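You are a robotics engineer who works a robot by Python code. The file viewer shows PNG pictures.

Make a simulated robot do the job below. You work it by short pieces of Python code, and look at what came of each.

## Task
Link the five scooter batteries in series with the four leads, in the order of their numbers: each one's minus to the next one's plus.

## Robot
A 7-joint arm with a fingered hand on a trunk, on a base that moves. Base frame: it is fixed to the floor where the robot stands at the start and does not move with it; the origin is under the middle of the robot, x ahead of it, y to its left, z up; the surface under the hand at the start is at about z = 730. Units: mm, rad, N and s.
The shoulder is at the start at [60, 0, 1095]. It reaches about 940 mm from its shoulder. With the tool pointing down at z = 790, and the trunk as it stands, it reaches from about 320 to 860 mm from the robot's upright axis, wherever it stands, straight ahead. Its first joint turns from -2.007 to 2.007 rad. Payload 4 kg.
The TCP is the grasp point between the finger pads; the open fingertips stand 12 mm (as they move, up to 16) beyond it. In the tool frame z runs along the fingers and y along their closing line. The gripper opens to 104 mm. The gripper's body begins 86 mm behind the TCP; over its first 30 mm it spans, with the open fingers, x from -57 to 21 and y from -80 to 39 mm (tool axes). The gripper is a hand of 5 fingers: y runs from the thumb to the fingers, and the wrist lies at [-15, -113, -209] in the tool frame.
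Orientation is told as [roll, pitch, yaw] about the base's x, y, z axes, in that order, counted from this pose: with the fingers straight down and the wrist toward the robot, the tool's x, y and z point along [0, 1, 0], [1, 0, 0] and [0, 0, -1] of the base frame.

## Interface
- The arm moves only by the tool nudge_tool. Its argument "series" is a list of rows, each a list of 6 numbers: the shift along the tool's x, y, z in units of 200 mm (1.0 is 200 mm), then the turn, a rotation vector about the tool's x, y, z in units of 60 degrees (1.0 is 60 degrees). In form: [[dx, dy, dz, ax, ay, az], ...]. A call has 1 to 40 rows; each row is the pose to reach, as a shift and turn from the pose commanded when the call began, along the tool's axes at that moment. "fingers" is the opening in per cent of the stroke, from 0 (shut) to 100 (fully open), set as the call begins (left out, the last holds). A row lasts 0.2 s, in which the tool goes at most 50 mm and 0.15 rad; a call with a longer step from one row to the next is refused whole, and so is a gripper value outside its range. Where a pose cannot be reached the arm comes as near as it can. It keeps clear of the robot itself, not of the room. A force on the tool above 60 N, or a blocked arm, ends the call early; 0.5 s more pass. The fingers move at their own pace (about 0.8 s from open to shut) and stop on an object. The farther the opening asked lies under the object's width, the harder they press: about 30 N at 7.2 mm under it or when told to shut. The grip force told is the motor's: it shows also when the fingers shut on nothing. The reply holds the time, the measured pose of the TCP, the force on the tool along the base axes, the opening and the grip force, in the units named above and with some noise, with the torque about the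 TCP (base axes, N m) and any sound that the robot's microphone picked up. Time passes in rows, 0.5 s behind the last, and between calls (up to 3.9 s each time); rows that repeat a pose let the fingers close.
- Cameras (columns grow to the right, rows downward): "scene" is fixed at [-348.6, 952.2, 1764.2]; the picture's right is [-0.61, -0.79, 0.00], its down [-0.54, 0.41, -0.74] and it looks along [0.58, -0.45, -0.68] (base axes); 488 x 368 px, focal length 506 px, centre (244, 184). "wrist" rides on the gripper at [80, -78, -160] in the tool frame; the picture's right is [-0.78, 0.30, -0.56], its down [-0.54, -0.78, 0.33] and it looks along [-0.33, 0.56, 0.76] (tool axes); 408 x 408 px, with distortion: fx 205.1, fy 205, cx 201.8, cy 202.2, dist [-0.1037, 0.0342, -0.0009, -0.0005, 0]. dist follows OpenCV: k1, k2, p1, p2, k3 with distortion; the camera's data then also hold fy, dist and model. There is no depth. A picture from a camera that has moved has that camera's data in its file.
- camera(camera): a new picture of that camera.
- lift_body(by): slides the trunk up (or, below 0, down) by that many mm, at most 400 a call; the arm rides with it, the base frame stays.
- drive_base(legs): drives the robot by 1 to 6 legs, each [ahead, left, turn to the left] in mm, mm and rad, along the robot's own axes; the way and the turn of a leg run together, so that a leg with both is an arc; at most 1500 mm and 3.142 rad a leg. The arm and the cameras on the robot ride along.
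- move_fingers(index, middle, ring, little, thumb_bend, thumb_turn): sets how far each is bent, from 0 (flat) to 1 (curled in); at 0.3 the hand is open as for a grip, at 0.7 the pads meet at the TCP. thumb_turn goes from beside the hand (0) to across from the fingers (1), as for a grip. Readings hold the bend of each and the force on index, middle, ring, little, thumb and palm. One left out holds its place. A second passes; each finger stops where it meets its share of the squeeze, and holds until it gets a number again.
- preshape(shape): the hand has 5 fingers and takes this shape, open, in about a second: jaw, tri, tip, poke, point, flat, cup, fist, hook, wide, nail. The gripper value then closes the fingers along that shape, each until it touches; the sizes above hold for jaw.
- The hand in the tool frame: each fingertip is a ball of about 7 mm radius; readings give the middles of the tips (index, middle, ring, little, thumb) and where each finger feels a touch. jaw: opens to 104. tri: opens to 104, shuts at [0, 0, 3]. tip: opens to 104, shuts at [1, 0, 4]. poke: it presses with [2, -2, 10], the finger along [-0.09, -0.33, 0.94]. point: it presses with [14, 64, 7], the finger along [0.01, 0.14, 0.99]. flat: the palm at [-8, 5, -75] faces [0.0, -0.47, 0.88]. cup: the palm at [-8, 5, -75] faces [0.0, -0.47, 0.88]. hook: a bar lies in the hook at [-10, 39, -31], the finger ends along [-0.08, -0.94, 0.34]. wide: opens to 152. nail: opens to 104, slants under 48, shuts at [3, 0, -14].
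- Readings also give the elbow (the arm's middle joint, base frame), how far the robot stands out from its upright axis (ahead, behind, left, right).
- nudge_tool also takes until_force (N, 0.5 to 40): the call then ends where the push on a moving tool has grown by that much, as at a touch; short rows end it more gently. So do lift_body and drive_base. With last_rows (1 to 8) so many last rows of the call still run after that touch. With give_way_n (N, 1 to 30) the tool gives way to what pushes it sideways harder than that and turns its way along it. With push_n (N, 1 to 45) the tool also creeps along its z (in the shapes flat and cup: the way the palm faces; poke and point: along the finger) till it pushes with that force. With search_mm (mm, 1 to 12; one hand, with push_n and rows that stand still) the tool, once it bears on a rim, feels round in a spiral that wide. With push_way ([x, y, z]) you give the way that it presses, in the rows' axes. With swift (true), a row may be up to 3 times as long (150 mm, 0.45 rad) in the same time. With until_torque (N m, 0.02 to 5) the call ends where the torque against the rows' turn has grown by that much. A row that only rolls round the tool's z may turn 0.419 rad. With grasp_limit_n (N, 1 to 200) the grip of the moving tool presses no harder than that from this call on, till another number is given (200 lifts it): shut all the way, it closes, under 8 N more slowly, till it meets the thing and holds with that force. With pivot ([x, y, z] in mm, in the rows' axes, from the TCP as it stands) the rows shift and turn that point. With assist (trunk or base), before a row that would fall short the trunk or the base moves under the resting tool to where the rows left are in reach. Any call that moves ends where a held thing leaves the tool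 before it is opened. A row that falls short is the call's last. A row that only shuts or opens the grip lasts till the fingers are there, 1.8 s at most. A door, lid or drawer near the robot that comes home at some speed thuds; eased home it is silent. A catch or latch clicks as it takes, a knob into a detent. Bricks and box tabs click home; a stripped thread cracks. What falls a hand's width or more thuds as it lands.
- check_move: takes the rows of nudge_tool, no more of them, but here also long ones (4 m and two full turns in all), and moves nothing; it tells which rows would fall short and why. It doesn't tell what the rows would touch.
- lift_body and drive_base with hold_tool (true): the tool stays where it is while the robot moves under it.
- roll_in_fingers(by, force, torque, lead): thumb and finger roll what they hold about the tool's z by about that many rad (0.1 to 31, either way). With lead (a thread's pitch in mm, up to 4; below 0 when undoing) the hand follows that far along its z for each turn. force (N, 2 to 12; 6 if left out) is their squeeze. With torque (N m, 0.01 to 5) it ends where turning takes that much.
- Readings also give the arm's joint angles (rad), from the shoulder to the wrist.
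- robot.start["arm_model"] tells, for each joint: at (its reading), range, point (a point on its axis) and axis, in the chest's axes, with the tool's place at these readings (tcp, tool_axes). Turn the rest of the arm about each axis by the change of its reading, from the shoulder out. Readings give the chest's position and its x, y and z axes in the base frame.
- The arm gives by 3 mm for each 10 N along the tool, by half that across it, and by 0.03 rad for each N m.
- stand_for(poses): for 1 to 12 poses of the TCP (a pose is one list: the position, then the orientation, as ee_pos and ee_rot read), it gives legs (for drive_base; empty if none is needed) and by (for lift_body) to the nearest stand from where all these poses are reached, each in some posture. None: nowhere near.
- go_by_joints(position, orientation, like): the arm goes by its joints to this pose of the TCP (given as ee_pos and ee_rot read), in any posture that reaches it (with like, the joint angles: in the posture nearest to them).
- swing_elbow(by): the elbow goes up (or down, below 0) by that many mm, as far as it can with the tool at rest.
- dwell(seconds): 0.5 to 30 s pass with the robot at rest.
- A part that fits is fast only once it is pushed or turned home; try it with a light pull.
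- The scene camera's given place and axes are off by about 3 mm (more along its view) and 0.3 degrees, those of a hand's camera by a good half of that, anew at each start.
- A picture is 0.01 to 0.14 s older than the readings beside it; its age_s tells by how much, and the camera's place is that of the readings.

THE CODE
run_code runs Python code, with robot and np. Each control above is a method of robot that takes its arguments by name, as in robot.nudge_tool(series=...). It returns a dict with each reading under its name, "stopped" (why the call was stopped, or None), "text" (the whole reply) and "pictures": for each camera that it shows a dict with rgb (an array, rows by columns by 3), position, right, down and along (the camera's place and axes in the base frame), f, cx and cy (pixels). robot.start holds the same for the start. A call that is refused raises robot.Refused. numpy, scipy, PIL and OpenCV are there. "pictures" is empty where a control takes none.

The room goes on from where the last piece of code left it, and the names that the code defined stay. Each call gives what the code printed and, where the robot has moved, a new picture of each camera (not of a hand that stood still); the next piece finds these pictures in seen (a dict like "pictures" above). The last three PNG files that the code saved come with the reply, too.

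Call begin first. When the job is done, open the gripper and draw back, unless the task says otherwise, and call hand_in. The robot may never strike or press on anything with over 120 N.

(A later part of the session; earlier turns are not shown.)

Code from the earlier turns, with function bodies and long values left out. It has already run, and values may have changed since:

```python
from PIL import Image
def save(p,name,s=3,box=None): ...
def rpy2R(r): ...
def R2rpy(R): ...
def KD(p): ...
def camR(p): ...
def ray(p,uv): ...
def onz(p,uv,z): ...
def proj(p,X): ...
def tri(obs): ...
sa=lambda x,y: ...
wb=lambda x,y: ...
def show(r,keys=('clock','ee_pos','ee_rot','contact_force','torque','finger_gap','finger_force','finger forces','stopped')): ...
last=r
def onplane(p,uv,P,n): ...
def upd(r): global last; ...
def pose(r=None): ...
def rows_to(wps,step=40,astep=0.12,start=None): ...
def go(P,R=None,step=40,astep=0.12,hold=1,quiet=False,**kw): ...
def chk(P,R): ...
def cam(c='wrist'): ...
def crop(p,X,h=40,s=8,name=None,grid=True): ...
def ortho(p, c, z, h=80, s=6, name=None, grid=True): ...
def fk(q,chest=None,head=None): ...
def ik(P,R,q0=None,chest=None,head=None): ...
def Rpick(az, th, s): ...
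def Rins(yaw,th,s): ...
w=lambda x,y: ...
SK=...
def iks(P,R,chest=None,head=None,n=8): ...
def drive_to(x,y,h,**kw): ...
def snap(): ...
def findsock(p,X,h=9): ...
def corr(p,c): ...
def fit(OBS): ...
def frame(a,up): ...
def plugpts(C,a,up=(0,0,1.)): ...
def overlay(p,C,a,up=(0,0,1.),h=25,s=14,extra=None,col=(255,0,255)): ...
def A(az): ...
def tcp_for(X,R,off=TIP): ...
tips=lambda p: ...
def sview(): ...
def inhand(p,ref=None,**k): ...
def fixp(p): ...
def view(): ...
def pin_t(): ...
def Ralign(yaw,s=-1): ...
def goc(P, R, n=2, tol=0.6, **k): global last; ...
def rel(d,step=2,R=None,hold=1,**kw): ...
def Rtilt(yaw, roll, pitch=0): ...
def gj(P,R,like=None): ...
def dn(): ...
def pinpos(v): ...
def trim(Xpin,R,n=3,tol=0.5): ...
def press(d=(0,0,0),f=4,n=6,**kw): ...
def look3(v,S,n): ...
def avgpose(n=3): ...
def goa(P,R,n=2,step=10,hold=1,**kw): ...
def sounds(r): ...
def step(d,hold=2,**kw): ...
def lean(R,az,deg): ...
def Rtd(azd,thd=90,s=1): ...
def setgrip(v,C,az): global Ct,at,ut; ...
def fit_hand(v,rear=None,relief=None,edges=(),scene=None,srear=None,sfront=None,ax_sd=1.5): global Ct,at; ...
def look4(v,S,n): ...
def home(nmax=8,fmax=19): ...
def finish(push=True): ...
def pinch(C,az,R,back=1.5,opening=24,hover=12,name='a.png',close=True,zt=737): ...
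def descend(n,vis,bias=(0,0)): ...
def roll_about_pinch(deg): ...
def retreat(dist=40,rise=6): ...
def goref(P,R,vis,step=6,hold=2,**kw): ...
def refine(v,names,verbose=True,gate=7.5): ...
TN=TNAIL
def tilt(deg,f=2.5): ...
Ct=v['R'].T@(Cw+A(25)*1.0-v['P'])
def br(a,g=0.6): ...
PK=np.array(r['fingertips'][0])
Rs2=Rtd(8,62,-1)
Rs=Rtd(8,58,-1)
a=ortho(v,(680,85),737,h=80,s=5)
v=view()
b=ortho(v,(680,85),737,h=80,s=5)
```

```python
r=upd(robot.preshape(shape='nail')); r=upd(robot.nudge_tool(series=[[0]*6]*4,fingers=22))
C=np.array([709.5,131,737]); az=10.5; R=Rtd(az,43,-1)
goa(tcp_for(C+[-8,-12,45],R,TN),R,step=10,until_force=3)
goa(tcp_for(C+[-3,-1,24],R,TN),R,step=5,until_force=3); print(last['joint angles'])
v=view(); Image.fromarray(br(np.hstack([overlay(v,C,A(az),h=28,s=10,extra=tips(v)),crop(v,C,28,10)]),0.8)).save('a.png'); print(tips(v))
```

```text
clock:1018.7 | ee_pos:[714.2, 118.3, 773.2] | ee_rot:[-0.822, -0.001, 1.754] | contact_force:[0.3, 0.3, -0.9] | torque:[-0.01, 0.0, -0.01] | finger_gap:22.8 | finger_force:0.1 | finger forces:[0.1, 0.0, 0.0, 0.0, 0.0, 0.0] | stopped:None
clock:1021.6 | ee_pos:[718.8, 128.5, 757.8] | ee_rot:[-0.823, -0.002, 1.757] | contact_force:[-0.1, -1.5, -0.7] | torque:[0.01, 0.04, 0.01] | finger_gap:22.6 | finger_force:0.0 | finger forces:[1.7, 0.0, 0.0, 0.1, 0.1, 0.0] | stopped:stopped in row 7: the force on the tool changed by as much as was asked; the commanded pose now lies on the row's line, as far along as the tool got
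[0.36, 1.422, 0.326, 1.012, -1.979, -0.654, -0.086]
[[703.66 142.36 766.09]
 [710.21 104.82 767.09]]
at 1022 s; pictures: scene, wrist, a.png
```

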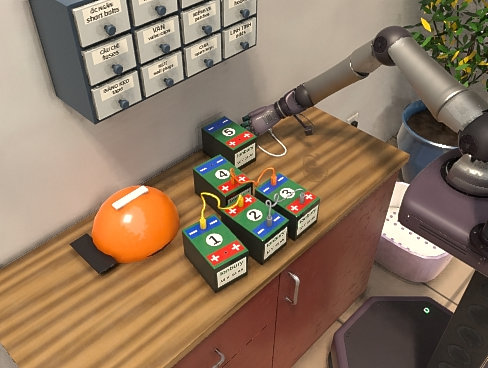

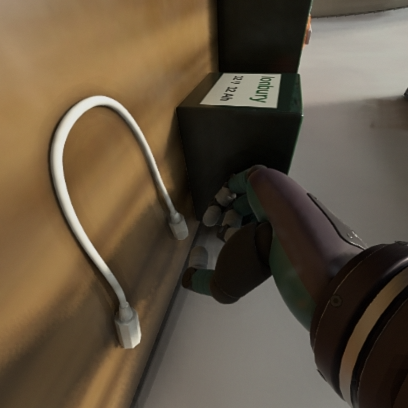

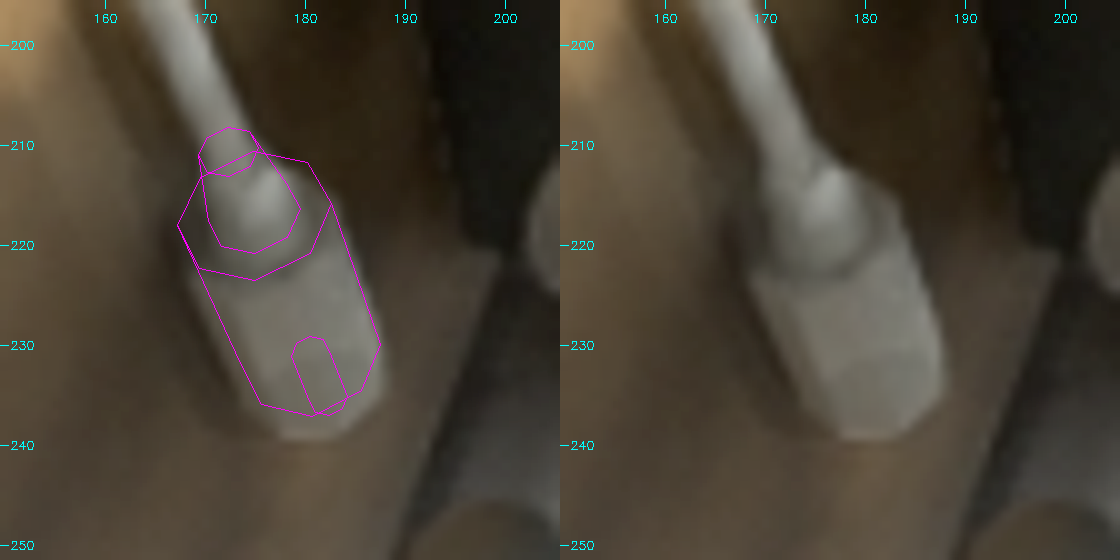

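```python
rel([0,-25,10],8); rel([-20,-10,50],12)
r=upd(robot.preshape(shape='poke')); r=upd(robot.dwell(seconds=0.6)); PK=np.array(r['fingertips'][0]); print(PK)
Rs=rpy2R([0.4,-0.1,0.15])
P=tcp_for([690,115,815],Rs,PK); c=chk(P,Rs)
if c['text'].startswith('every'):
    go(P,Rs,step=15,astep=0.1); print(last['joint angles'],last['elbow'])
    goa(tcp_for([704,150,765],Rs,PK),Rs,step=8,until_force=3)
    v=refine(view(),['5+','4-']); print(v['P']+v['R']@PK); ortho(v,(700,125),737,h=60,s=7,name='a.png')
```

```text
clock:1022.8 | ee_pos:[719.3, 102.6, 768.9] | ee_rot:[-0.824, -0.001, 1.757] | contact_force:[-0.1, 0.5, 0.5] | torque:[0.0, -0.02, 0.01] | finger_gap:23.7 | finger_force:0.1 | finger forces:[0.0, 0.0, 0.1, 0.0, 0.0, 0.0] | stopped:None
clock:1024.2 | ee_pos:[698.6, 92.9, 817.2] | ee_rot:[-0.824, 0.0, 1.755] | contact_force:[-0.1, 0.5, -0.3] | torque:[0.0, 0.01, -0.01] | finger_gap:23.7 | finger_force:0.1 | finger forces:[0.0, 0.0, 0.0, 0.0, 0.0, 0.0] | stopped:None
[3.3 1.1 2.4]
every row is in reach
fingertips at the last pose, as now bent (base frame): [[689.0, 114.0, 814.0], [685.0, 83.0, 855.0], [685.0, 65.0, 855.0], [685.0, 51.0, 856.0], [683.0, 99.0, 855.0]]
clock:1030.9 | ee_pos:[687.8, 110.7, 817.0] | ee_rot:[0.4, -0.099, 0.156] | contact_force:[0.2, -0.5, 0.1] | torque:[-0.03, 0.02, -0.02] | finger_gap:0.1 | finger_force:0.2 | finger forces:[0.0, 0.1, 0.0, 0.0, 0.0, 0.0] | stopped:None
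[0.276, 1.159, 0.15, 1.258, -1.703, -0.375, 1.681] [334.6, -23.3, 1252.1]
clock:1035.0 | ee_pos:[703.7, 145.6, 764.3] | ee_rot:[0.4, -0.098, 0.148] | contact_force:[-0.1, 0.7, -0.2] | torque:[0.03, -0.01, 0.03] | finger_gap:0.1 | finger_force:0.1 | finger forces:[0.0, 0.0, 0.1, 0.0, 0.0, 0.0] | stopped:None
refine ['5+'] [0.63 0.77 0.7 ] res 0.03
[704.24 150.26 764.6 ]
at 1035 s; pictures: scene, wrist, a.png
```

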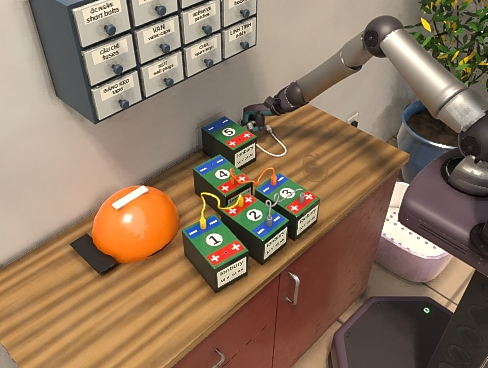

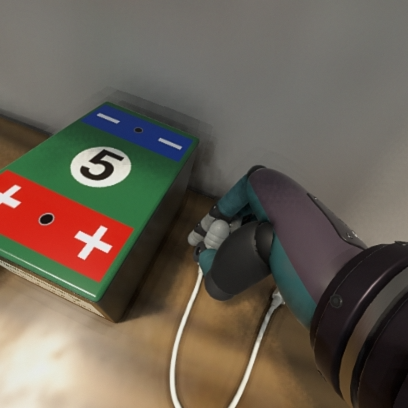

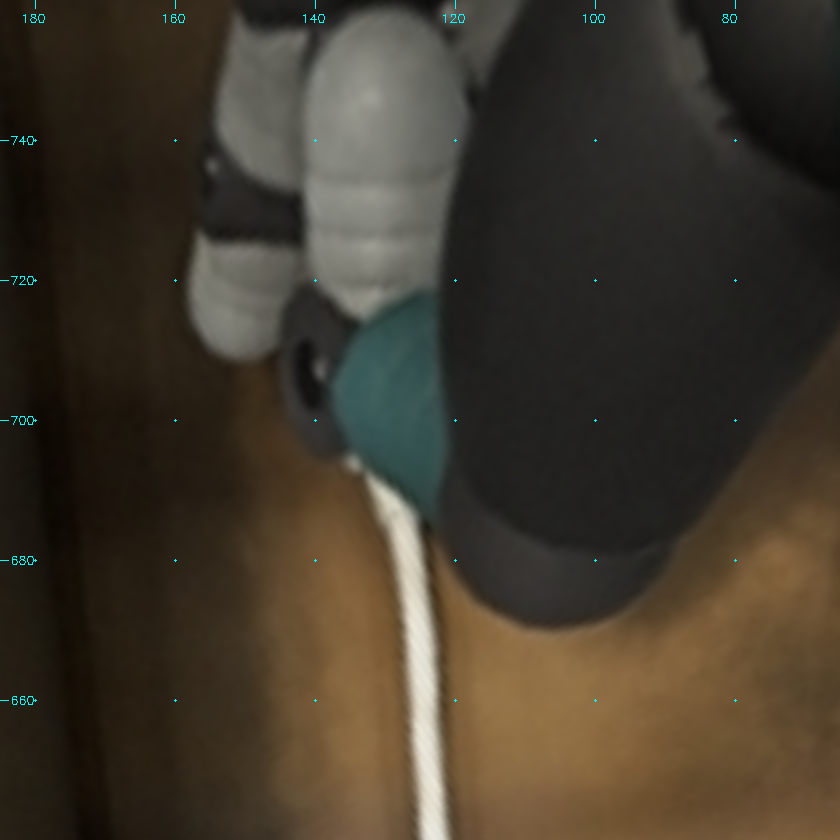

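```python
rel([0,1,-19],4,until_force=3); rel([0,0,-13],1.5,until_force=2)
v=refine(view(),['5+']); print(v['P']+v['R']@PK)
rel([0,-2,1.3],2); rel([2,-27,0],2.5,until_force=3)
v=refine(view(),['5+']); print(v['P']+v['R']@PK)
rel([0,6,3],3); rel([-10,0,55],10); rel([-25,-40,10],12)
v=refine(view(),['5+']); ortho(v,(680,90),737,h=80,s=6,name='a.png');
```

```text
clock:1036.5 | ee_pos:[704.5, 145.9, 747.2] | ee_rot:[0.399, -0.098, 0.149] | contact_force:[-0.4, 0.1, -0.1] | torque:[-0.05, -0.04, -0.01] | finger_gap:0.1 | finger_force:0.0 | finger forces:[0.1, 0.0, 0.1, 0.1, 0.0, 0.0] | stopped:None
clock:1038.4 | ee_pos:[704.6, 146.4, 740.0] | ee_rot:[0.4, -0.098, 0.148] | contact_force:[1.0, -0.8, 0.6] | torque:[-0.03, 0.0, 0.01] | finger_gap:0.1 | finger_force:0.0 | finger forces:[0.6, 0.1, 0.1, 0.0, 0.1, 0.0] | stopped:stopped in row 7: the force on the tool changed by as much as was asked; the commanded pose now lies on the row's line, as far along as the tool got
no sockets
[704.45 150.66 739.22]
clock:1039.0 | ee_pos:[704.4, 143.4, 741.3] | ee_rot:[0.4, -0.098, 0.149] | contact_force:[0.1, -0.4, 0.4] | torque:[0.01, 0.03, 0.01] | finger_gap:0.1 | finger_force:0.1 | finger forces:[0.0, 0.0, 0.0, 0.0, 0.0, 0.0] | stopped:None
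clock:1041.6 | ee_pos:[707.1, 117.9, 742.1] | ee_rot:[0.4, -0.098, 0.148] | contact_force:[-1.1, -0.5, 0.1] | torque:[-0.01, 0.0, -0.01] | finger_gap:0.1 | finger_force:0.1 | finger forces:[0.1, 0.0, 0.1, 0.1, 0.0, 0.0] | stopped:None
no sockets
[706.94 122.28 740.97]
clock:1042.7 | ee_pos:[706.9, 124.3, 744.0] | ee_rot:[0.4, -0.098, 0.148] | contact_force:[-1.0, -0.3, 0.3] | torque:[-0.06, 0.0, -0.01] | finger_gap:0.1 | finger_force:0.1 | finger forces:[0.0, 0.0, 0.0, 0.0, 0.0, 0.1] | stopped:None
clock:1044.3 | ee_pos:[695.7, 124.6, 799.0] | ee_rot:[0.4, -0.098, 0.148] | contact_force:[-0.1, 0.1, -0.4] | torque:[0.01, -0.01, -0.01] | finger_gap:0.1 | finger_force:0.0 | finger forces:[0.1, 0.0, 0.1, 0.0, 0.0, 0.0] | stopped:None
clock:1045.7 | ee_pos:[671.1, 83.8, 808.7] | ee_rot:[0.401, -0.098, 0.147] | contact_force:[-0.5, 0.9, 0.1] | torque:[0.03, 0.03, -0.01] | finger_gap:0.1 | finger_force:0.1 | finger forces:[0.0, 0.0, 0.1, 0.0, 0.1, 0.1] | stopped:None
refine ['5+'] [0.96 0.28 0.61] res 0.04
at 1046 s; pictures: scene, wrist, a.png
```

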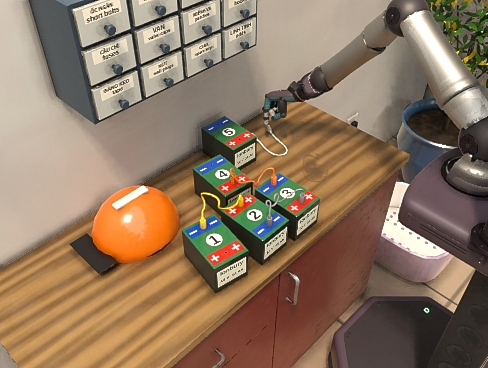

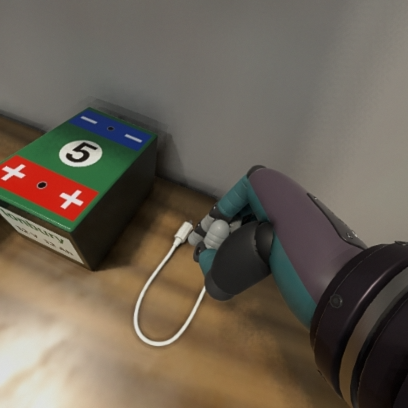

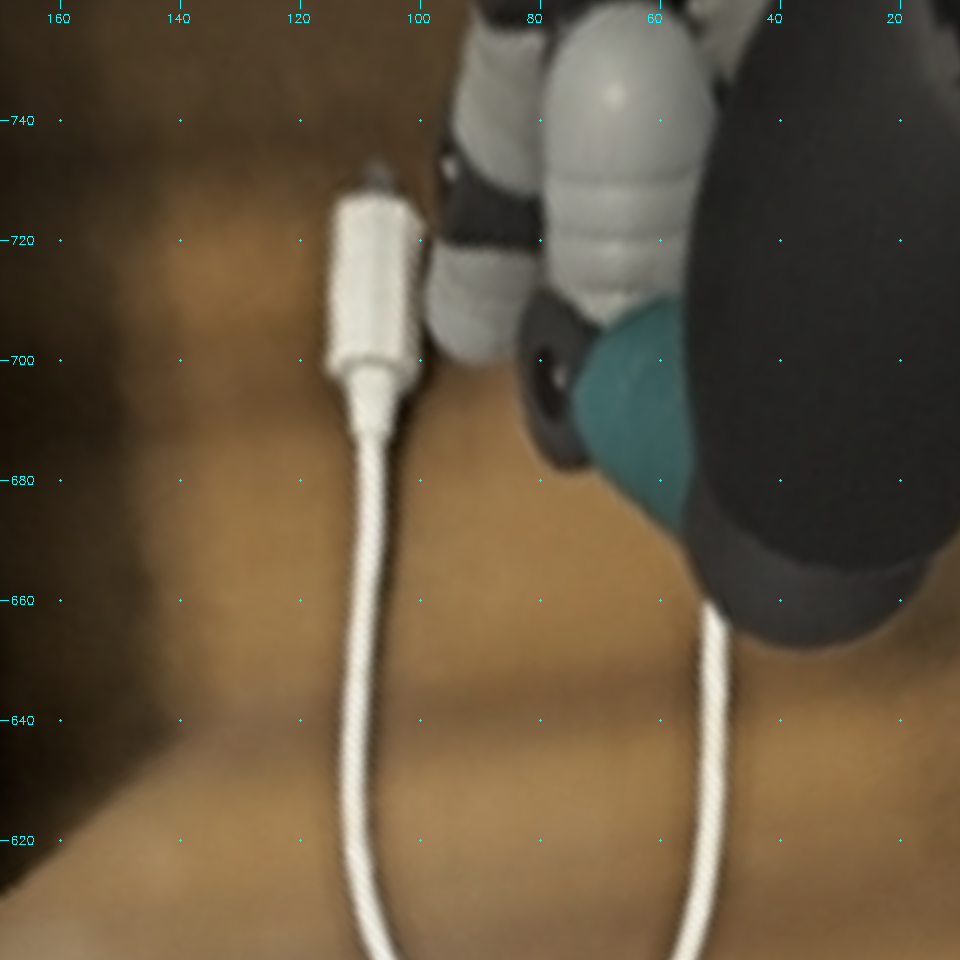

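```python
r=upd(robot.preshape(shape='nail')); r=upd(robot.nudge_tool(series=[[0]*6]*4,fingers=20))
C=np.array([711,107.5,737]); az=-1.0; R=Rtd(az,44,-1)
go(tcp_for([690,70,810],R,TN),R,step=12,astep=0.1); print(last['joint angles'],last['elbow'])
goa(tcp_for(C+[-8,-14,40],R,TN),R,step=10,until_force=3)
goa(tcp_for(C+[-3,0,22],R,TN),R,step=4,until_force=2); print(last['joint angles'])
v=view(); Image.fromarray(br(np.hstack([overlay(v,C,A(az),h=28,s=10,extra=tips(v)),crop(v,C,28,10)]),0.8)).save('a.png'); print(tips(v))
```

```text
clock:1053.3 | ee_pos:[703.7, 68.5, 803.6] | ee_rot:[-0.81, 0.0, 1.555] | contact_force:[0.4, 0.2, 0.6] | torque:[-0.01, -0.02, -0.02] | finger_gap:20.8 | finger_force:0.1 | finger forces:[0.0, 0.0, 0.0, 0.1, 0.0, 0.0] | stopped:None
[0.415, 1.229, 0.26, 1.269, -1.674, -0.572, -0.23] [337.1, -66.2, 1229.3]
clock:1056.5 | ee_pos:[714.0, 92.5, 767.5] | ee_rot:[-0.806, 0.002, 1.554] | contact_force:[-0.4, 0.7, 0.1] | torque:[0.01, -0.01, -0.01] | finger_gap:20.8 | finger_force:0.1 | finger forces:[0.0, 0.1, 0.0, 0.0, 0.0, 0.1] | stopped:None
clock:1059.2 | ee_pos:[721.8, 109.0, 750.8] | ee_rot:[-0.799, -0.002, 1.552] | contact_force:[0.4, 0.3, 0.7] | torque:[0.0, 0.02, 0.01] | finger_gap:20.8 | finger_force:0.0 | finger forces:[0.0, 0.0, 0.0, 0.0, 0.1, 0.0] | stopped:None
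[0.337, 1.388, 0.276, 1.11, -1.66, -0.527, -0.225]
[[708.43 125.92 759.17]
 [707.17  89.53 760.26]]
at 1059 s; pictures: scene, wrist, a.png
```

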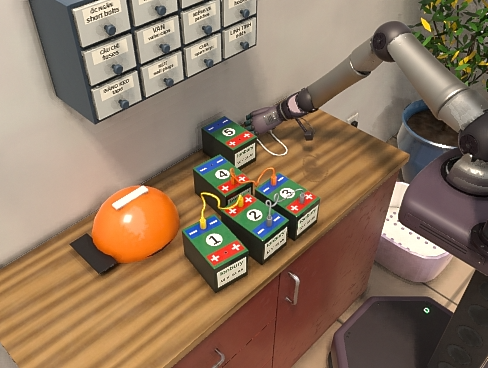

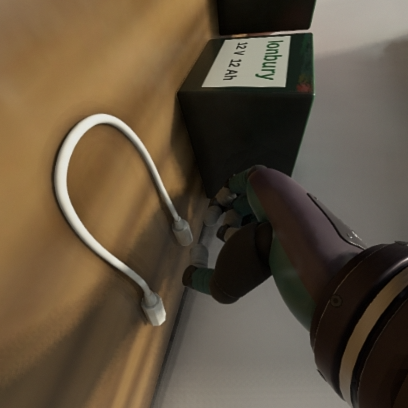

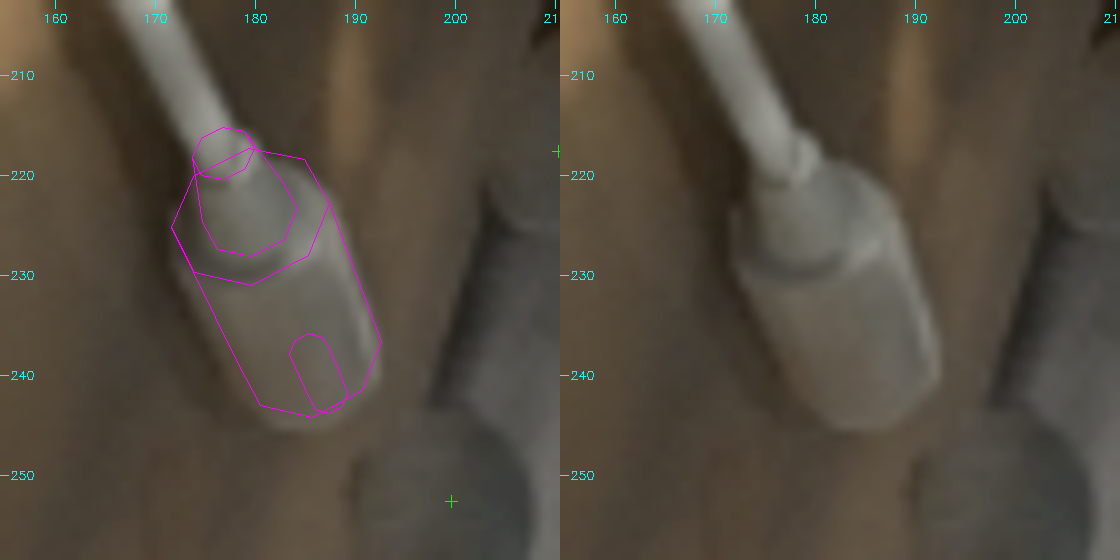

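```python
C=np.array([711.5,107,737]); az=-2.5; R=Rtd(az,43,-1)
v=pinch(C,az,R,back=3.5,opening=20,hover=10)
Image.fromarray(br(np.array(Image.open('a.png')),0.75)).save('a.png')
```

```text
clock:1061.1 | ee_pos:[718.7, 106.6, 739.1] | ee_rot:[-0.815, 0.001, 1.521] | contact_force:[0.3, -0.4, 0.9] | torque:[0.0, -0.01, -0.02] | finger_gap:20.8 | finger_force:0.1 | finger forces:[0.0, 0.1, 0.0, 0.1, 0.0, 0.0] | stopped:None
clock:1063.3 | ee_pos:[719.1, 106.0, 729.9] | ee_rot:[-0.815, 0.001, 1.521] | contact_force:[0.4, 0.8, 0.7] | torque:[-0.04, -0.01, 0.0] | finger_gap:20.7 | finger_force:0.0 | finger forces:[0.0, 0.1, 0.1, 0.0, 1.4, 0.1] | stopped:stopped in row 9: the force on the tool changed by as much as was asked; the commanded pose now lies on the row's line, as far along as the tool got
tips [[706.5  125.82 737.93]
 [704.68  89.37 740.1 ]]
clock:1066.4 | ee_pos:[718.9, 105.5, 730.2] | ee_rot:[-0.815, 0.001, 1.521] | contact_force:[-1.5, -0.2, 2.9] | torque:[0.02, 0.01, 0.01] | finger_gap:10.7 | finger_force:5.3 | finger forces:[5.1, 0.0, 0.0, 0.0, 5.2, 0.0] | stopped:None
[[3.0, 12.7, -13.6], [-8.8, -3.0, -54.5], [-24.7, -4.7, -62.3], [-37.2, -7.1, -67.8], [1.8, -14.3, -15.9]]
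tips [[706.7  120.05 738.29]
 [704.52  93.13 740.77]]
at 1066 s; pictures: scene, wrist, a.png
```

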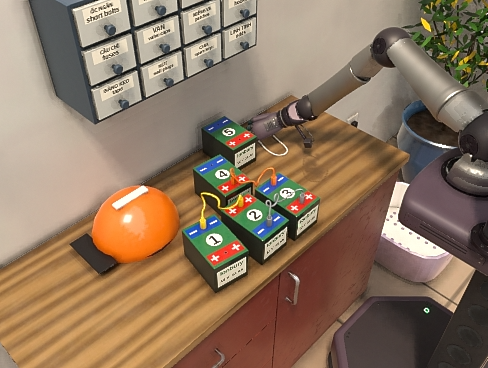

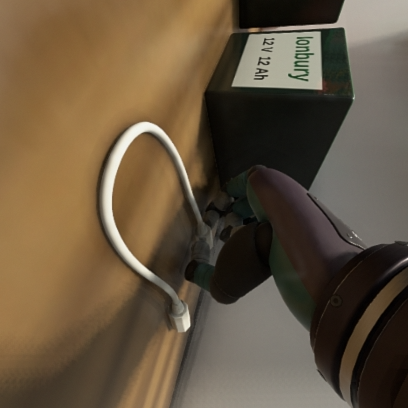

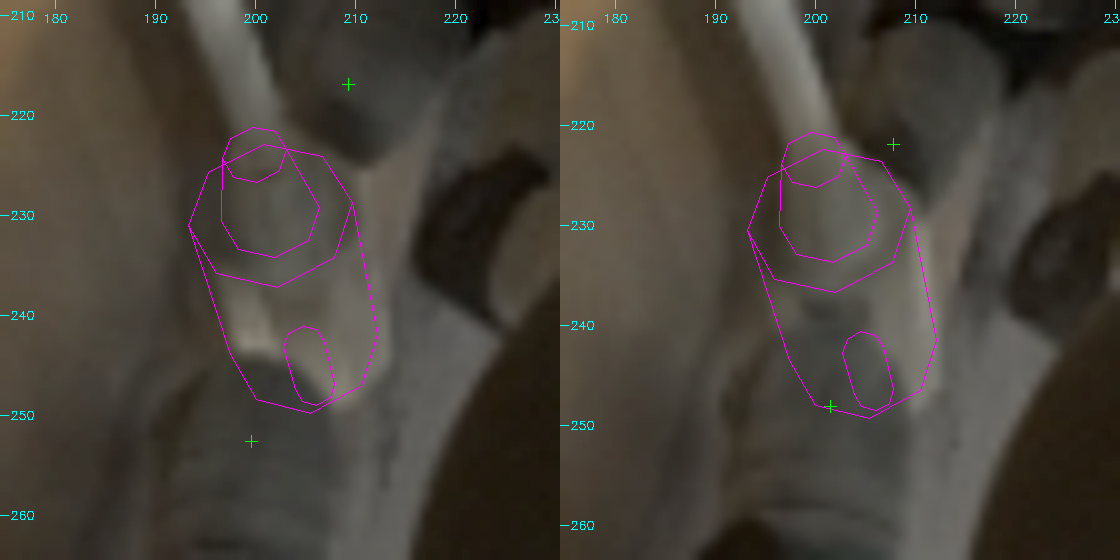

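```python
setgrip(v,np.array([711.0,106.5,737.3]),-2.5)
rel([0,-2,16],4,grasp_limit_n=12)
rel([-25,-15,60],12)
G0=pose()[0]+pose()[1]@Ct
wp=[]
for t in np.linspace(0,1,7)[1:]:
    Rw=rpy2R([np.radians(-46.7+t*(43+46.7)),0,np.radians(87-107*t)]); G=G0*(1-t)+np.array([635,150,890])*t+[0,-15*np.sin(np.pi*t),15*np.sin(np.pi*t)]
    wp.append((tcp_for(G,Rw,Ct),Rw))
rows=rows_to(wp,12,0.08); print(len(rows)); c=robot.check_move(series=rows)['text']; print(c)
v=view(); Image.fromarray(br(np.hstack([inhand(v,h=25,s=12,extra=tips(v)),crop(v,v['P']+v['R']@Ct,25,12)]),0.8)).save('a.png')
```

```text
[ 0.34 -1.1  -9.3 ] [-0.68  0.    0.73]
clock:1067.8 | ee_pos:[719.0, 104.4, 744.4] | ee_rot:[-0.817, 0.001, 1.521] | contact_force:[-1.2, -0.4, 0.5] | torque:[0.0, 0.02, 0.02] | finger_gap:9.5 | finger_force:5.3 | finger forces:[5.4, 0.0, 0.0, 0.1, 5.4, 0.1] | stopped:None
clock:1069.5 | ee_pos:[693.3, 89.0, 804.3] | ee_rot:[-0.817, 0.001, 1.521] | contact_force:[0.1, 0.1, -0.9] | torque:[0.02, -0.01, -0.01] | finger_gap:9.5 | finger_force:5.8 | finger forces:[5.5, 0.0, 0.1, 0.0, 5.4, 0.1] | stopped:None
36
every row is in reach
fingertips at the last pose, as now bent (base frame): [[648.0, 145.0, 895.0], [620.0, 113.0, 920.0], [613.0, 99.0, 914.0], [608.0, 87.0, 910.0], [623.0, 153.0, 897.0]]
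at 1069 s; pictures: scene, wrist, a.png
```

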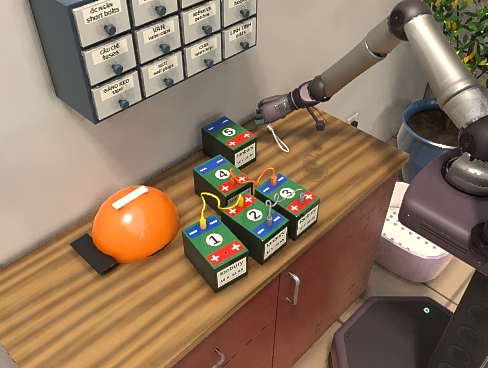

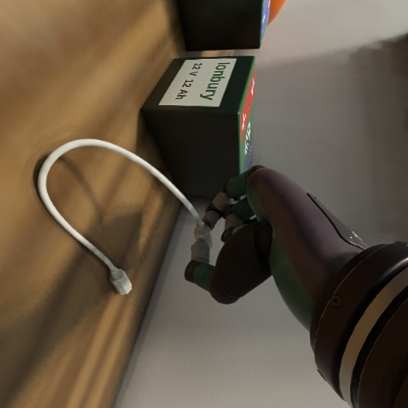

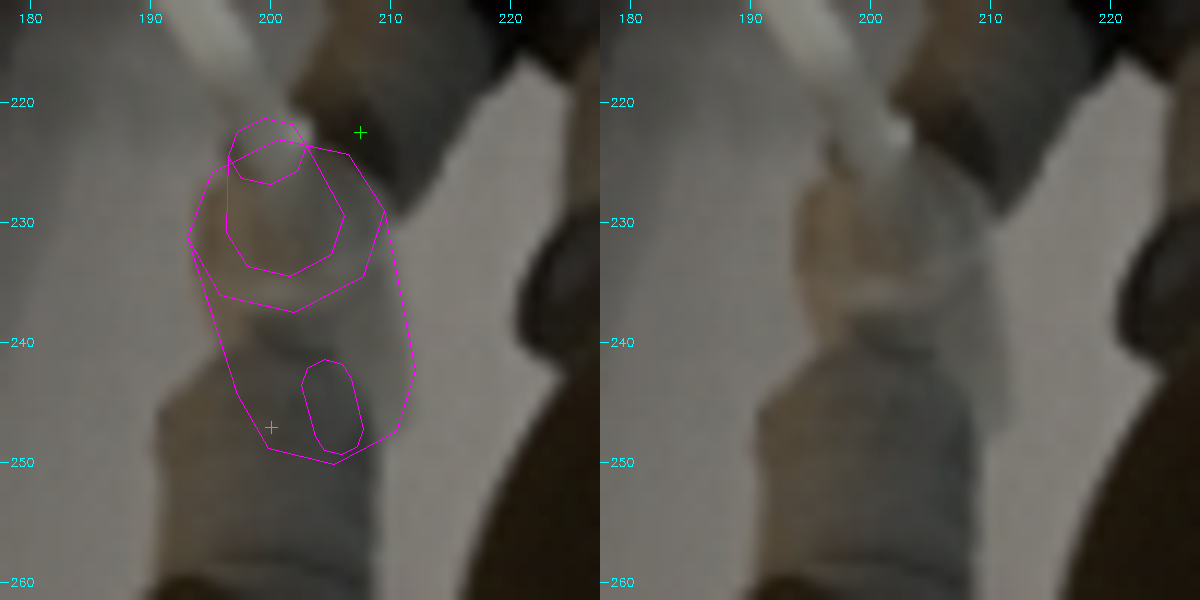

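```python
th=np.radians(43)
r=upd(robot.nudge_tool(series=rows+[rows[-1]],until_force=5)); show(r); print(r['joint angles'],r['elbow'])
v=view(); S=sview()
Image.fromarray(br(np.hstack([inhand(v,h=25,s=12,extra=tips(v)),crop(v,v['P']+v['R']@Ct,25,12),inhand(S,v,h=30,s=10)]),0.9)).save('a.png')
```

```text
clock:1077.4 | ee_pos:[637.0, 156.4, 884.4] | ee_rot:[0.748, 0.002, -0.349] | contact_force:[-0.2, 0.0, -0.6] | torque:[-0.01, 0.03, -0.01] | finger_gap:9.4 | finger_force:5.2 | finger forces:[6.0, 0.1, 0.1, 0.0, 5.9, 0.0] | stopped:None
[-0.017, 0.916, -0.124, 1.679, -0.693, -0.497, 1.524] [293.6, 65.1, 1328.0]
at 1077 s; pictures: scene, wrist, a.png
```

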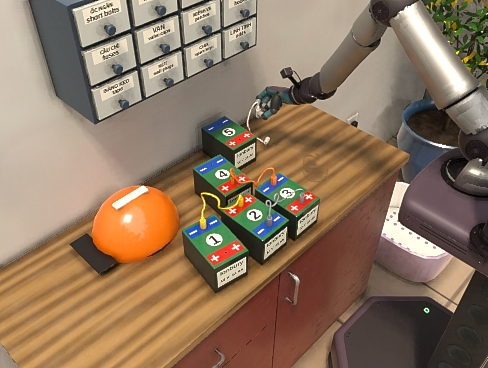

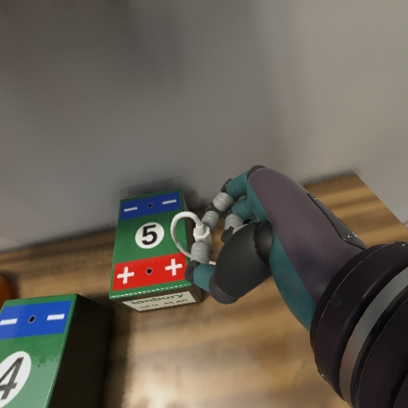

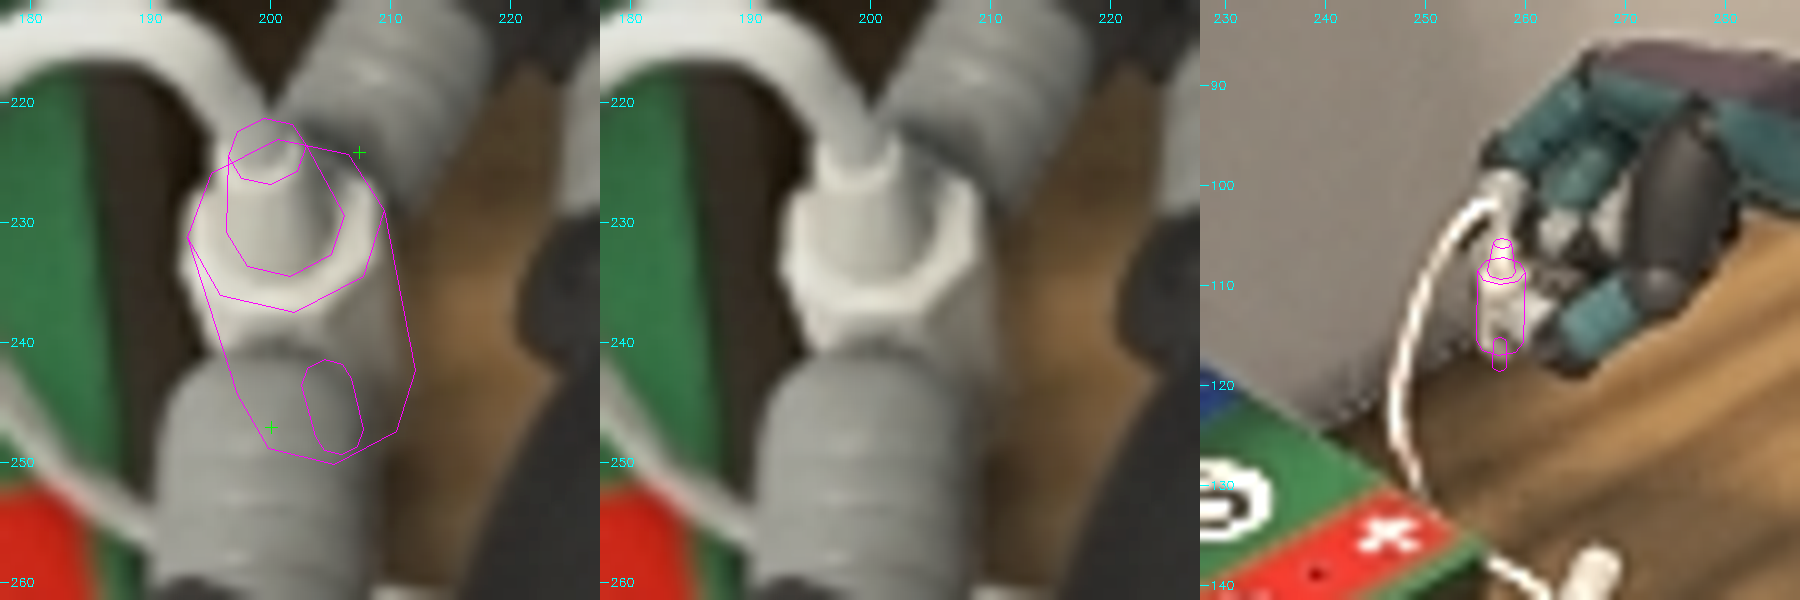

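```python
print('twin',onz(S,(267.5,139.5),737))
fit_hand(v,rear=(200.6,230.8),relief=(198.9,224.0),edges=[(210.5,243.0),(193.4,236.0)])
R=Ralign(np.radians(-70)); print(R2rpy(R))
P=tcp_for(SK['5+']+[-12,-50,42],R,pin_t()); c=chk(P,R); c2=chk(tcp_for(SK['5+']+[0,0,-10],R,pin_t()),R)
if c['text'].startswith('every') and c2['text'].startswith('every'):
    go(P,R,step=10,astep=0.07,until_force=4); print(last['joint angles'],last['elbow'])
v=view(); S=sview()
Image.fromarray(np.hstack([inhand(v,h=25,s=12,extra=tips(v)),crop(S,SK['5+']+[20,-50,0],37,8)[:592].repeat(1,0).copy().__array__() if False else np.pad(crop(S,SK['5+']+[20,-50,0],37,8),((0,8),(0,0),(0,0)))])).save('a.png')
```

```text
twin [667.3   79.58 737.  ]
fit [ 0.35 -0.54  0.98 -0.    0.02] res [ 0.23 -0.54  0.49 -0.06  0.23 -0.39 -0.23  0.18  0.19 -0.11  0.28] Ct [ 0.81 -1.64 -8.37] theta 41.88932816645388 ay -0.0020072825442162996 pin [-14.04  -1.68   8.19]
[ 0.73 -0.   -1.22]
every row is in reach
fingertips at the last pose, as now bent (base frame): [[624.0, 160.0, 896.0], [583.0, 160.0, 921.0], [566.0, 156.0, 916.0], [554.0, 153.0, 911.0], [614.0, 183.0, 897.0]]
every row is in reach
fingertips at the last pose, as now bent (base frame): [[636.0, 211.0, 844.0], [595.0, 210.0, 869.0], [578.0, 206.0, 864.0], [567.0, 203.0, 859.0], [626.0, 234.0, 845.0]]
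clock:1081.4 | ee_pos:[627.0, 172.5, 883.1] | ee_rot:[0.734, -0.005, -1.22] | contact_force:[-0.3, -0.3, 0.0] | torque:[-0.03, 0.04, 0.02] | finger_gap:10.3 | finger_force:6.3 | finger forces:[5.7, 0.0, 0.1, 0.0, 5.6, 0.0] | stopped:None
[-1.035, 1.354, -1.107, 1.637, 0.81, 0.197, 1.604] [153.3, 337.8, 1187.9]
at 1081 s; pictures: scene, wrist, a.png
```

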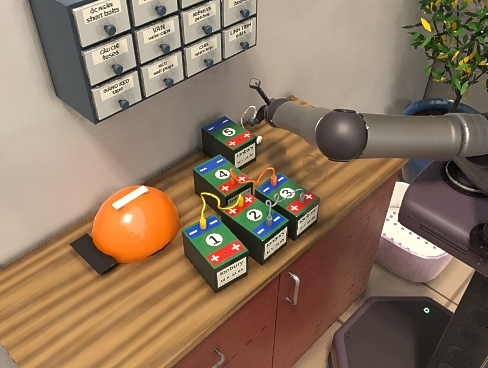

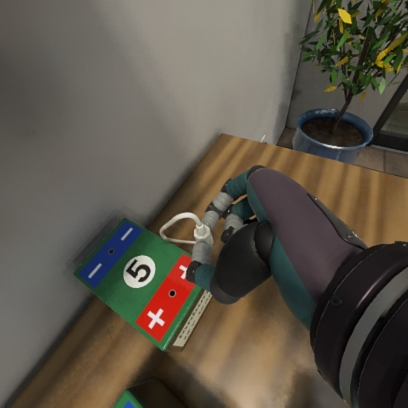

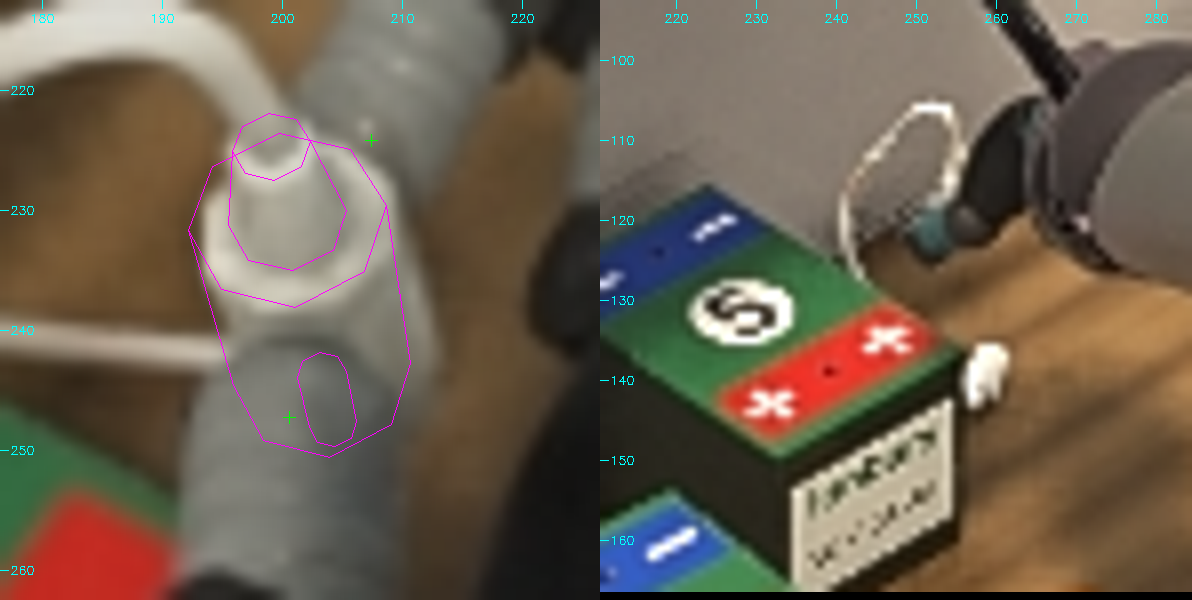

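```python
v=refine(view(),['5+']); Y,uv,_=findsock(v,SK['5-'],10); print(SK['5-'],Y,np.linalg.norm(Y-SK['5+'])); SK['5-']=Y
fit_hand(v,rear=(201.7,230.5),relief=(199.3,224.3),edges=[(212.8,242.0),(194.3,237.0)])
R=Ralign(np.radians(-70)); print(R2rpy(R)); vis=['5+','5-','4-']
goref(tcp_for(SK['5+']+[-4,-8,20],R,pin_t()),R,vis,step=8,until_force=3)
v=refine(view(),vis); S=sview(); look4(v,S,'5+'); print(pinpos(v)-SK['5+'])
```

```text
refine ['5+'] [-0.21 -0.44 -0.04] res 0.02
[733.5 231.  827. ] [731.86 234.4  827.  ] 100.91929018932773
fit [-0.43  0.04 -1.57  0.01 -0.05] res [-0.29  0.04 -0.78  0.32 -0.53 -0.91  0.73 -0.2  -0.3   0.58  1.65] Ct [-0.07 -1.59 -9.74] theta 44.94540904086441 ay 0.009244477250199966 pin [-15.79  -1.39   6.01]
[ 0.78  0.01 -1.22]
refine ['5+', '5-'] [-0.21 -0.46 -0.03] res 0.02
clock:1084.0 | ee_pos:[634.3, 216.5, 861.4] | ee_rot:[0.781, 0.009, -1.221] | contact_force:[0.8, -0.4, 0.3] | torque:[0.0, -0.01, 0.01] | finger_gap:10.3 | finger_force:5.2 | finger forces:[5.0, 0.0, 0.1, 0.0, 5.0, 0.0] | stopped:None
refine ['5-'] [-0.26 -0.04 -0.19] res 0.01
[-2.7  -8.31 19.41]
at 1084 s; pictures: scene, wrist, a.png
```

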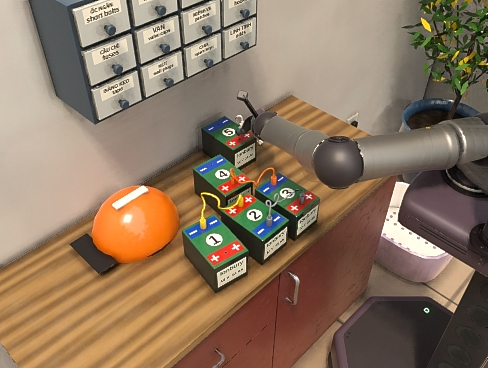

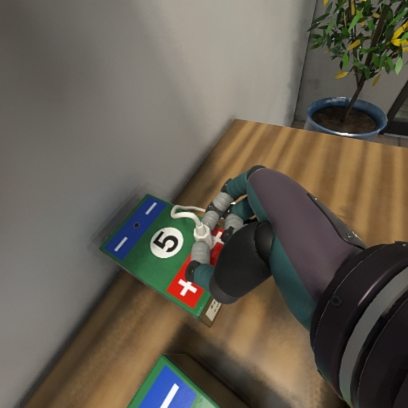

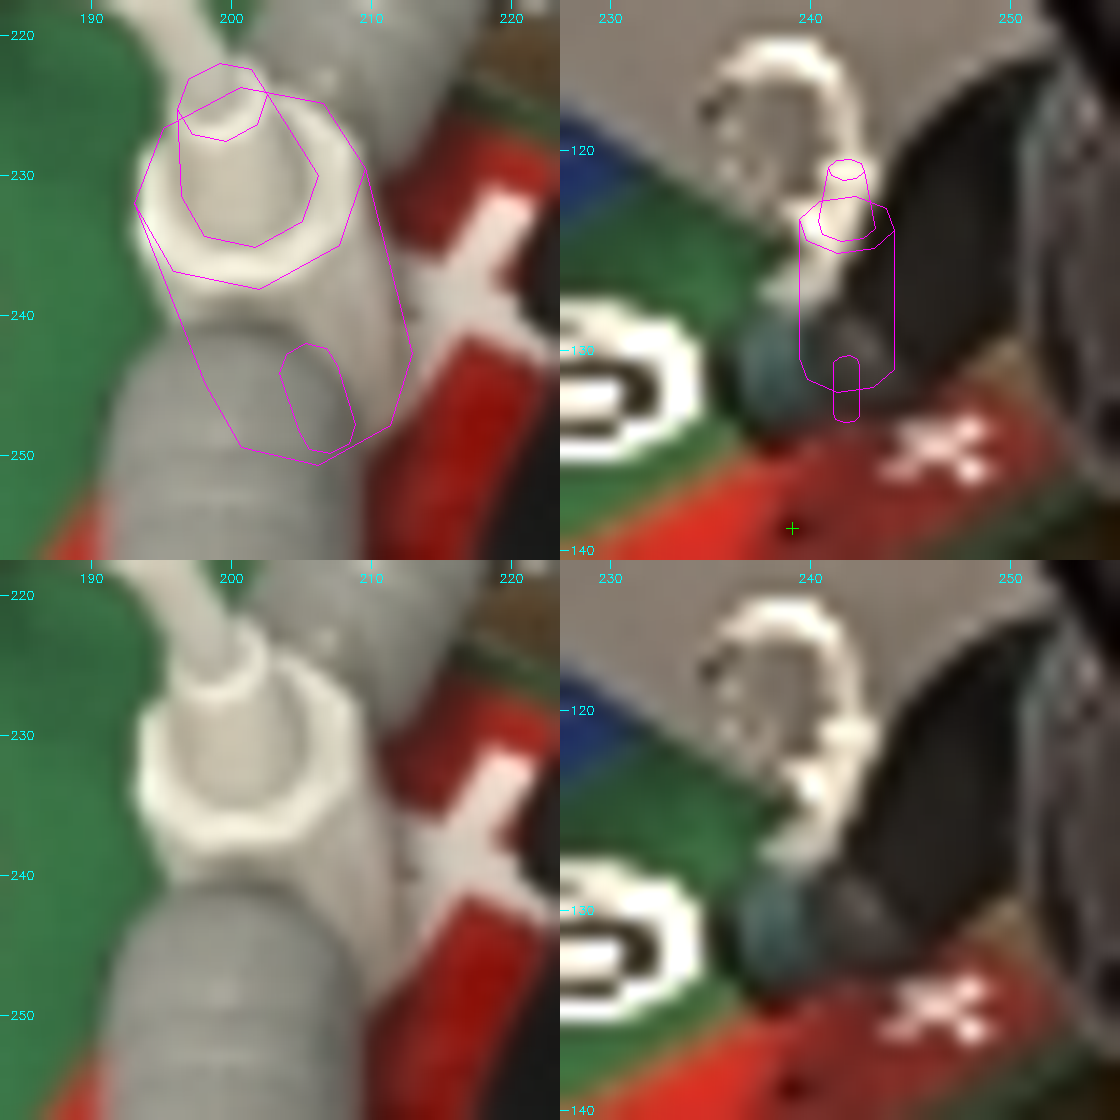

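```python
vis=['5-','4-']
goref(tcp_for(SK['5+']+[0,0,9],R,pin_t()),R,vis,until_force=3); print(last['elbow'])
descend('5+',vis)
```

```text
refine ['5-'] [-0.27 -0.07 -0.19] res 0.02
clock:1085.1 | ee_pos:[638.3, 225.1, 852.3] | ee_rot:[0.792, 0.005, -1.22] | contact_force:[0.0, 0.1, 0.7] | torque:[0.01, -0.01, 0.03] | finger_gap:10.3 | finger_force:5.6 | finger forces:[5.0, 0.0, 0.0, 0.1, 5.0, 0.1] | stopped:None
[132.7, 355.3, 1117.6]
refine ['5-'] [-0.53 -0.21 -0.37] res 0.03
need [ 0.02  0.02 -8.24]
[638.6, 224.6, 846.5] [0.0, -0.12, -0.25] 5.5 10.3 [] None
refine ['5-'] [-1.84  0.08 -1.46] res 0.07
need [-0.67  0.25 -4.75]
clock:1088.7 | ee_pos:[638.3, 223.4, 840.8] | ee_rot:[0.792, 0.005, -1.219] | contact_force:[0.6, -0.5, 0.0] | torque:[-0.05, -0.01, 0.01] | finger_gap:9.6 | finger_force:7.2 | finger forces:[7.5, 0.0, 0.1, 0.0, 6.3, 0.0] | stopped:stopped in row 11: the force on the tool changed by as much as was asked; the commanded pose now lies on the row's line, as far along as the tool got
refine ['5-'] [-0.16  0.54 -0.28] res 0.03
pin at touch [-0.67 -0.41 -1.56]
clock:1090.5 | ee_pos:[638.9, 224.1, 840.1] | ee_rot:[0.793, 0.004, -1.221] | contact_force:[-0.2, -2.0, 3.2] | torque:[-0.02, 0.02, 0.01] | finger_gap:10.3 | finger_force:12.2 | finger forces:[12.4, 0.1, 0.0, 0.0, 10.5, 0.0] | stopped:None
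mean [0.43, -1.89, 2.66] []
refine ['5-'] [-0.13 -0.24 -0.05] res 0.01
pin [-0.38  0.17 -2.71]
at 1091 s; pictures: scene, wrist, a.png
```

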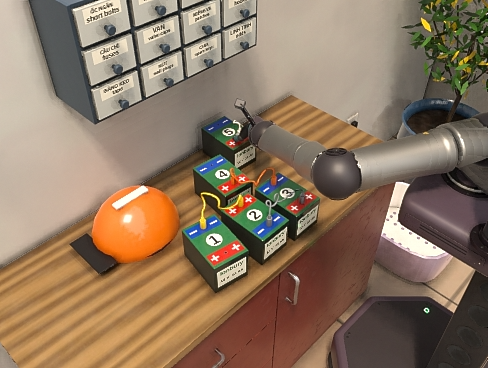

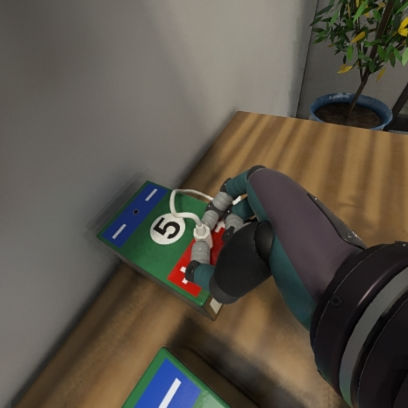

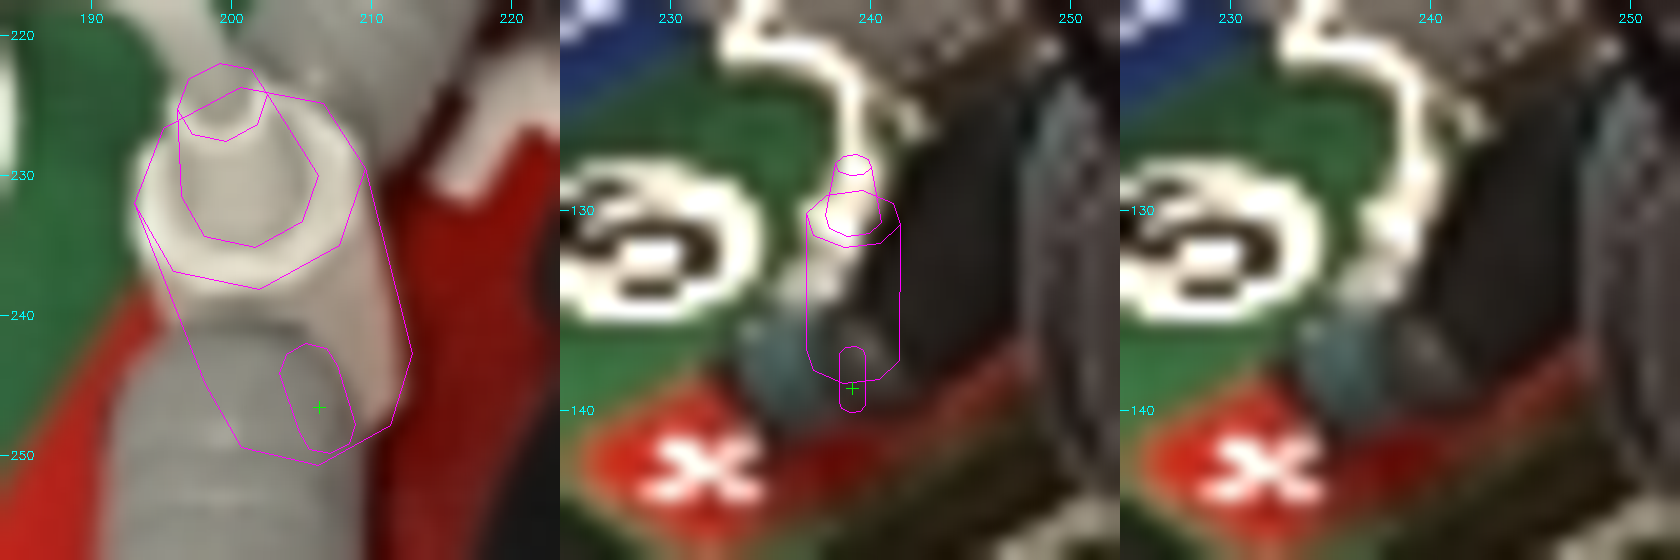

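```python
print(last['elbow'],last['joint angles'])
r=step([0.2,-1.2,-0.8],hold=3); print(r['finger forces'],r['elbow'])
r=step([0,np.clip(r['mean force'][1]*0.4,-0.8,0.8),-0.8],hold=3,fingers=0,grasp_limit_n=18); print(r['finger forces'],r['elbow'])
v=refine(view(),vis); S=sview(); print(pinpos(v)-SK['5+'],tips(v)-SK['5+']); look3(v,S,'5+')
```

```text
[133.4, 355.6, 1107.1] [-1.098, 1.58, -1.183, 1.482, 0.866, 0.283, 1.824]
[638.6, 223.6, 839.8] [0.19, -1.41, 4.07] 12.1 10.3 [] None
[11.9, 0.1, 0.0, 0.1, 10.6, 0.0] [135.8, 353.0, 1109.2]
[637.4, 225.5, 838.0] [-2.27, 2.52, 3.54] 18.5 8.6 [] None
[15.4, 0.0, 0.0, 0.0, 19.1, 0.1] [135.8, 353.0, 1109.2]
refine ['5-'] [-0.44  0.18 -0.43] res 0.03
[-1.59  0.94 -4.59] [[ 4.8  -9.26 26.57]
 [-7.14 11.52 24.01]]
at 1092 s; pictures: scene, wrist, a.png
```

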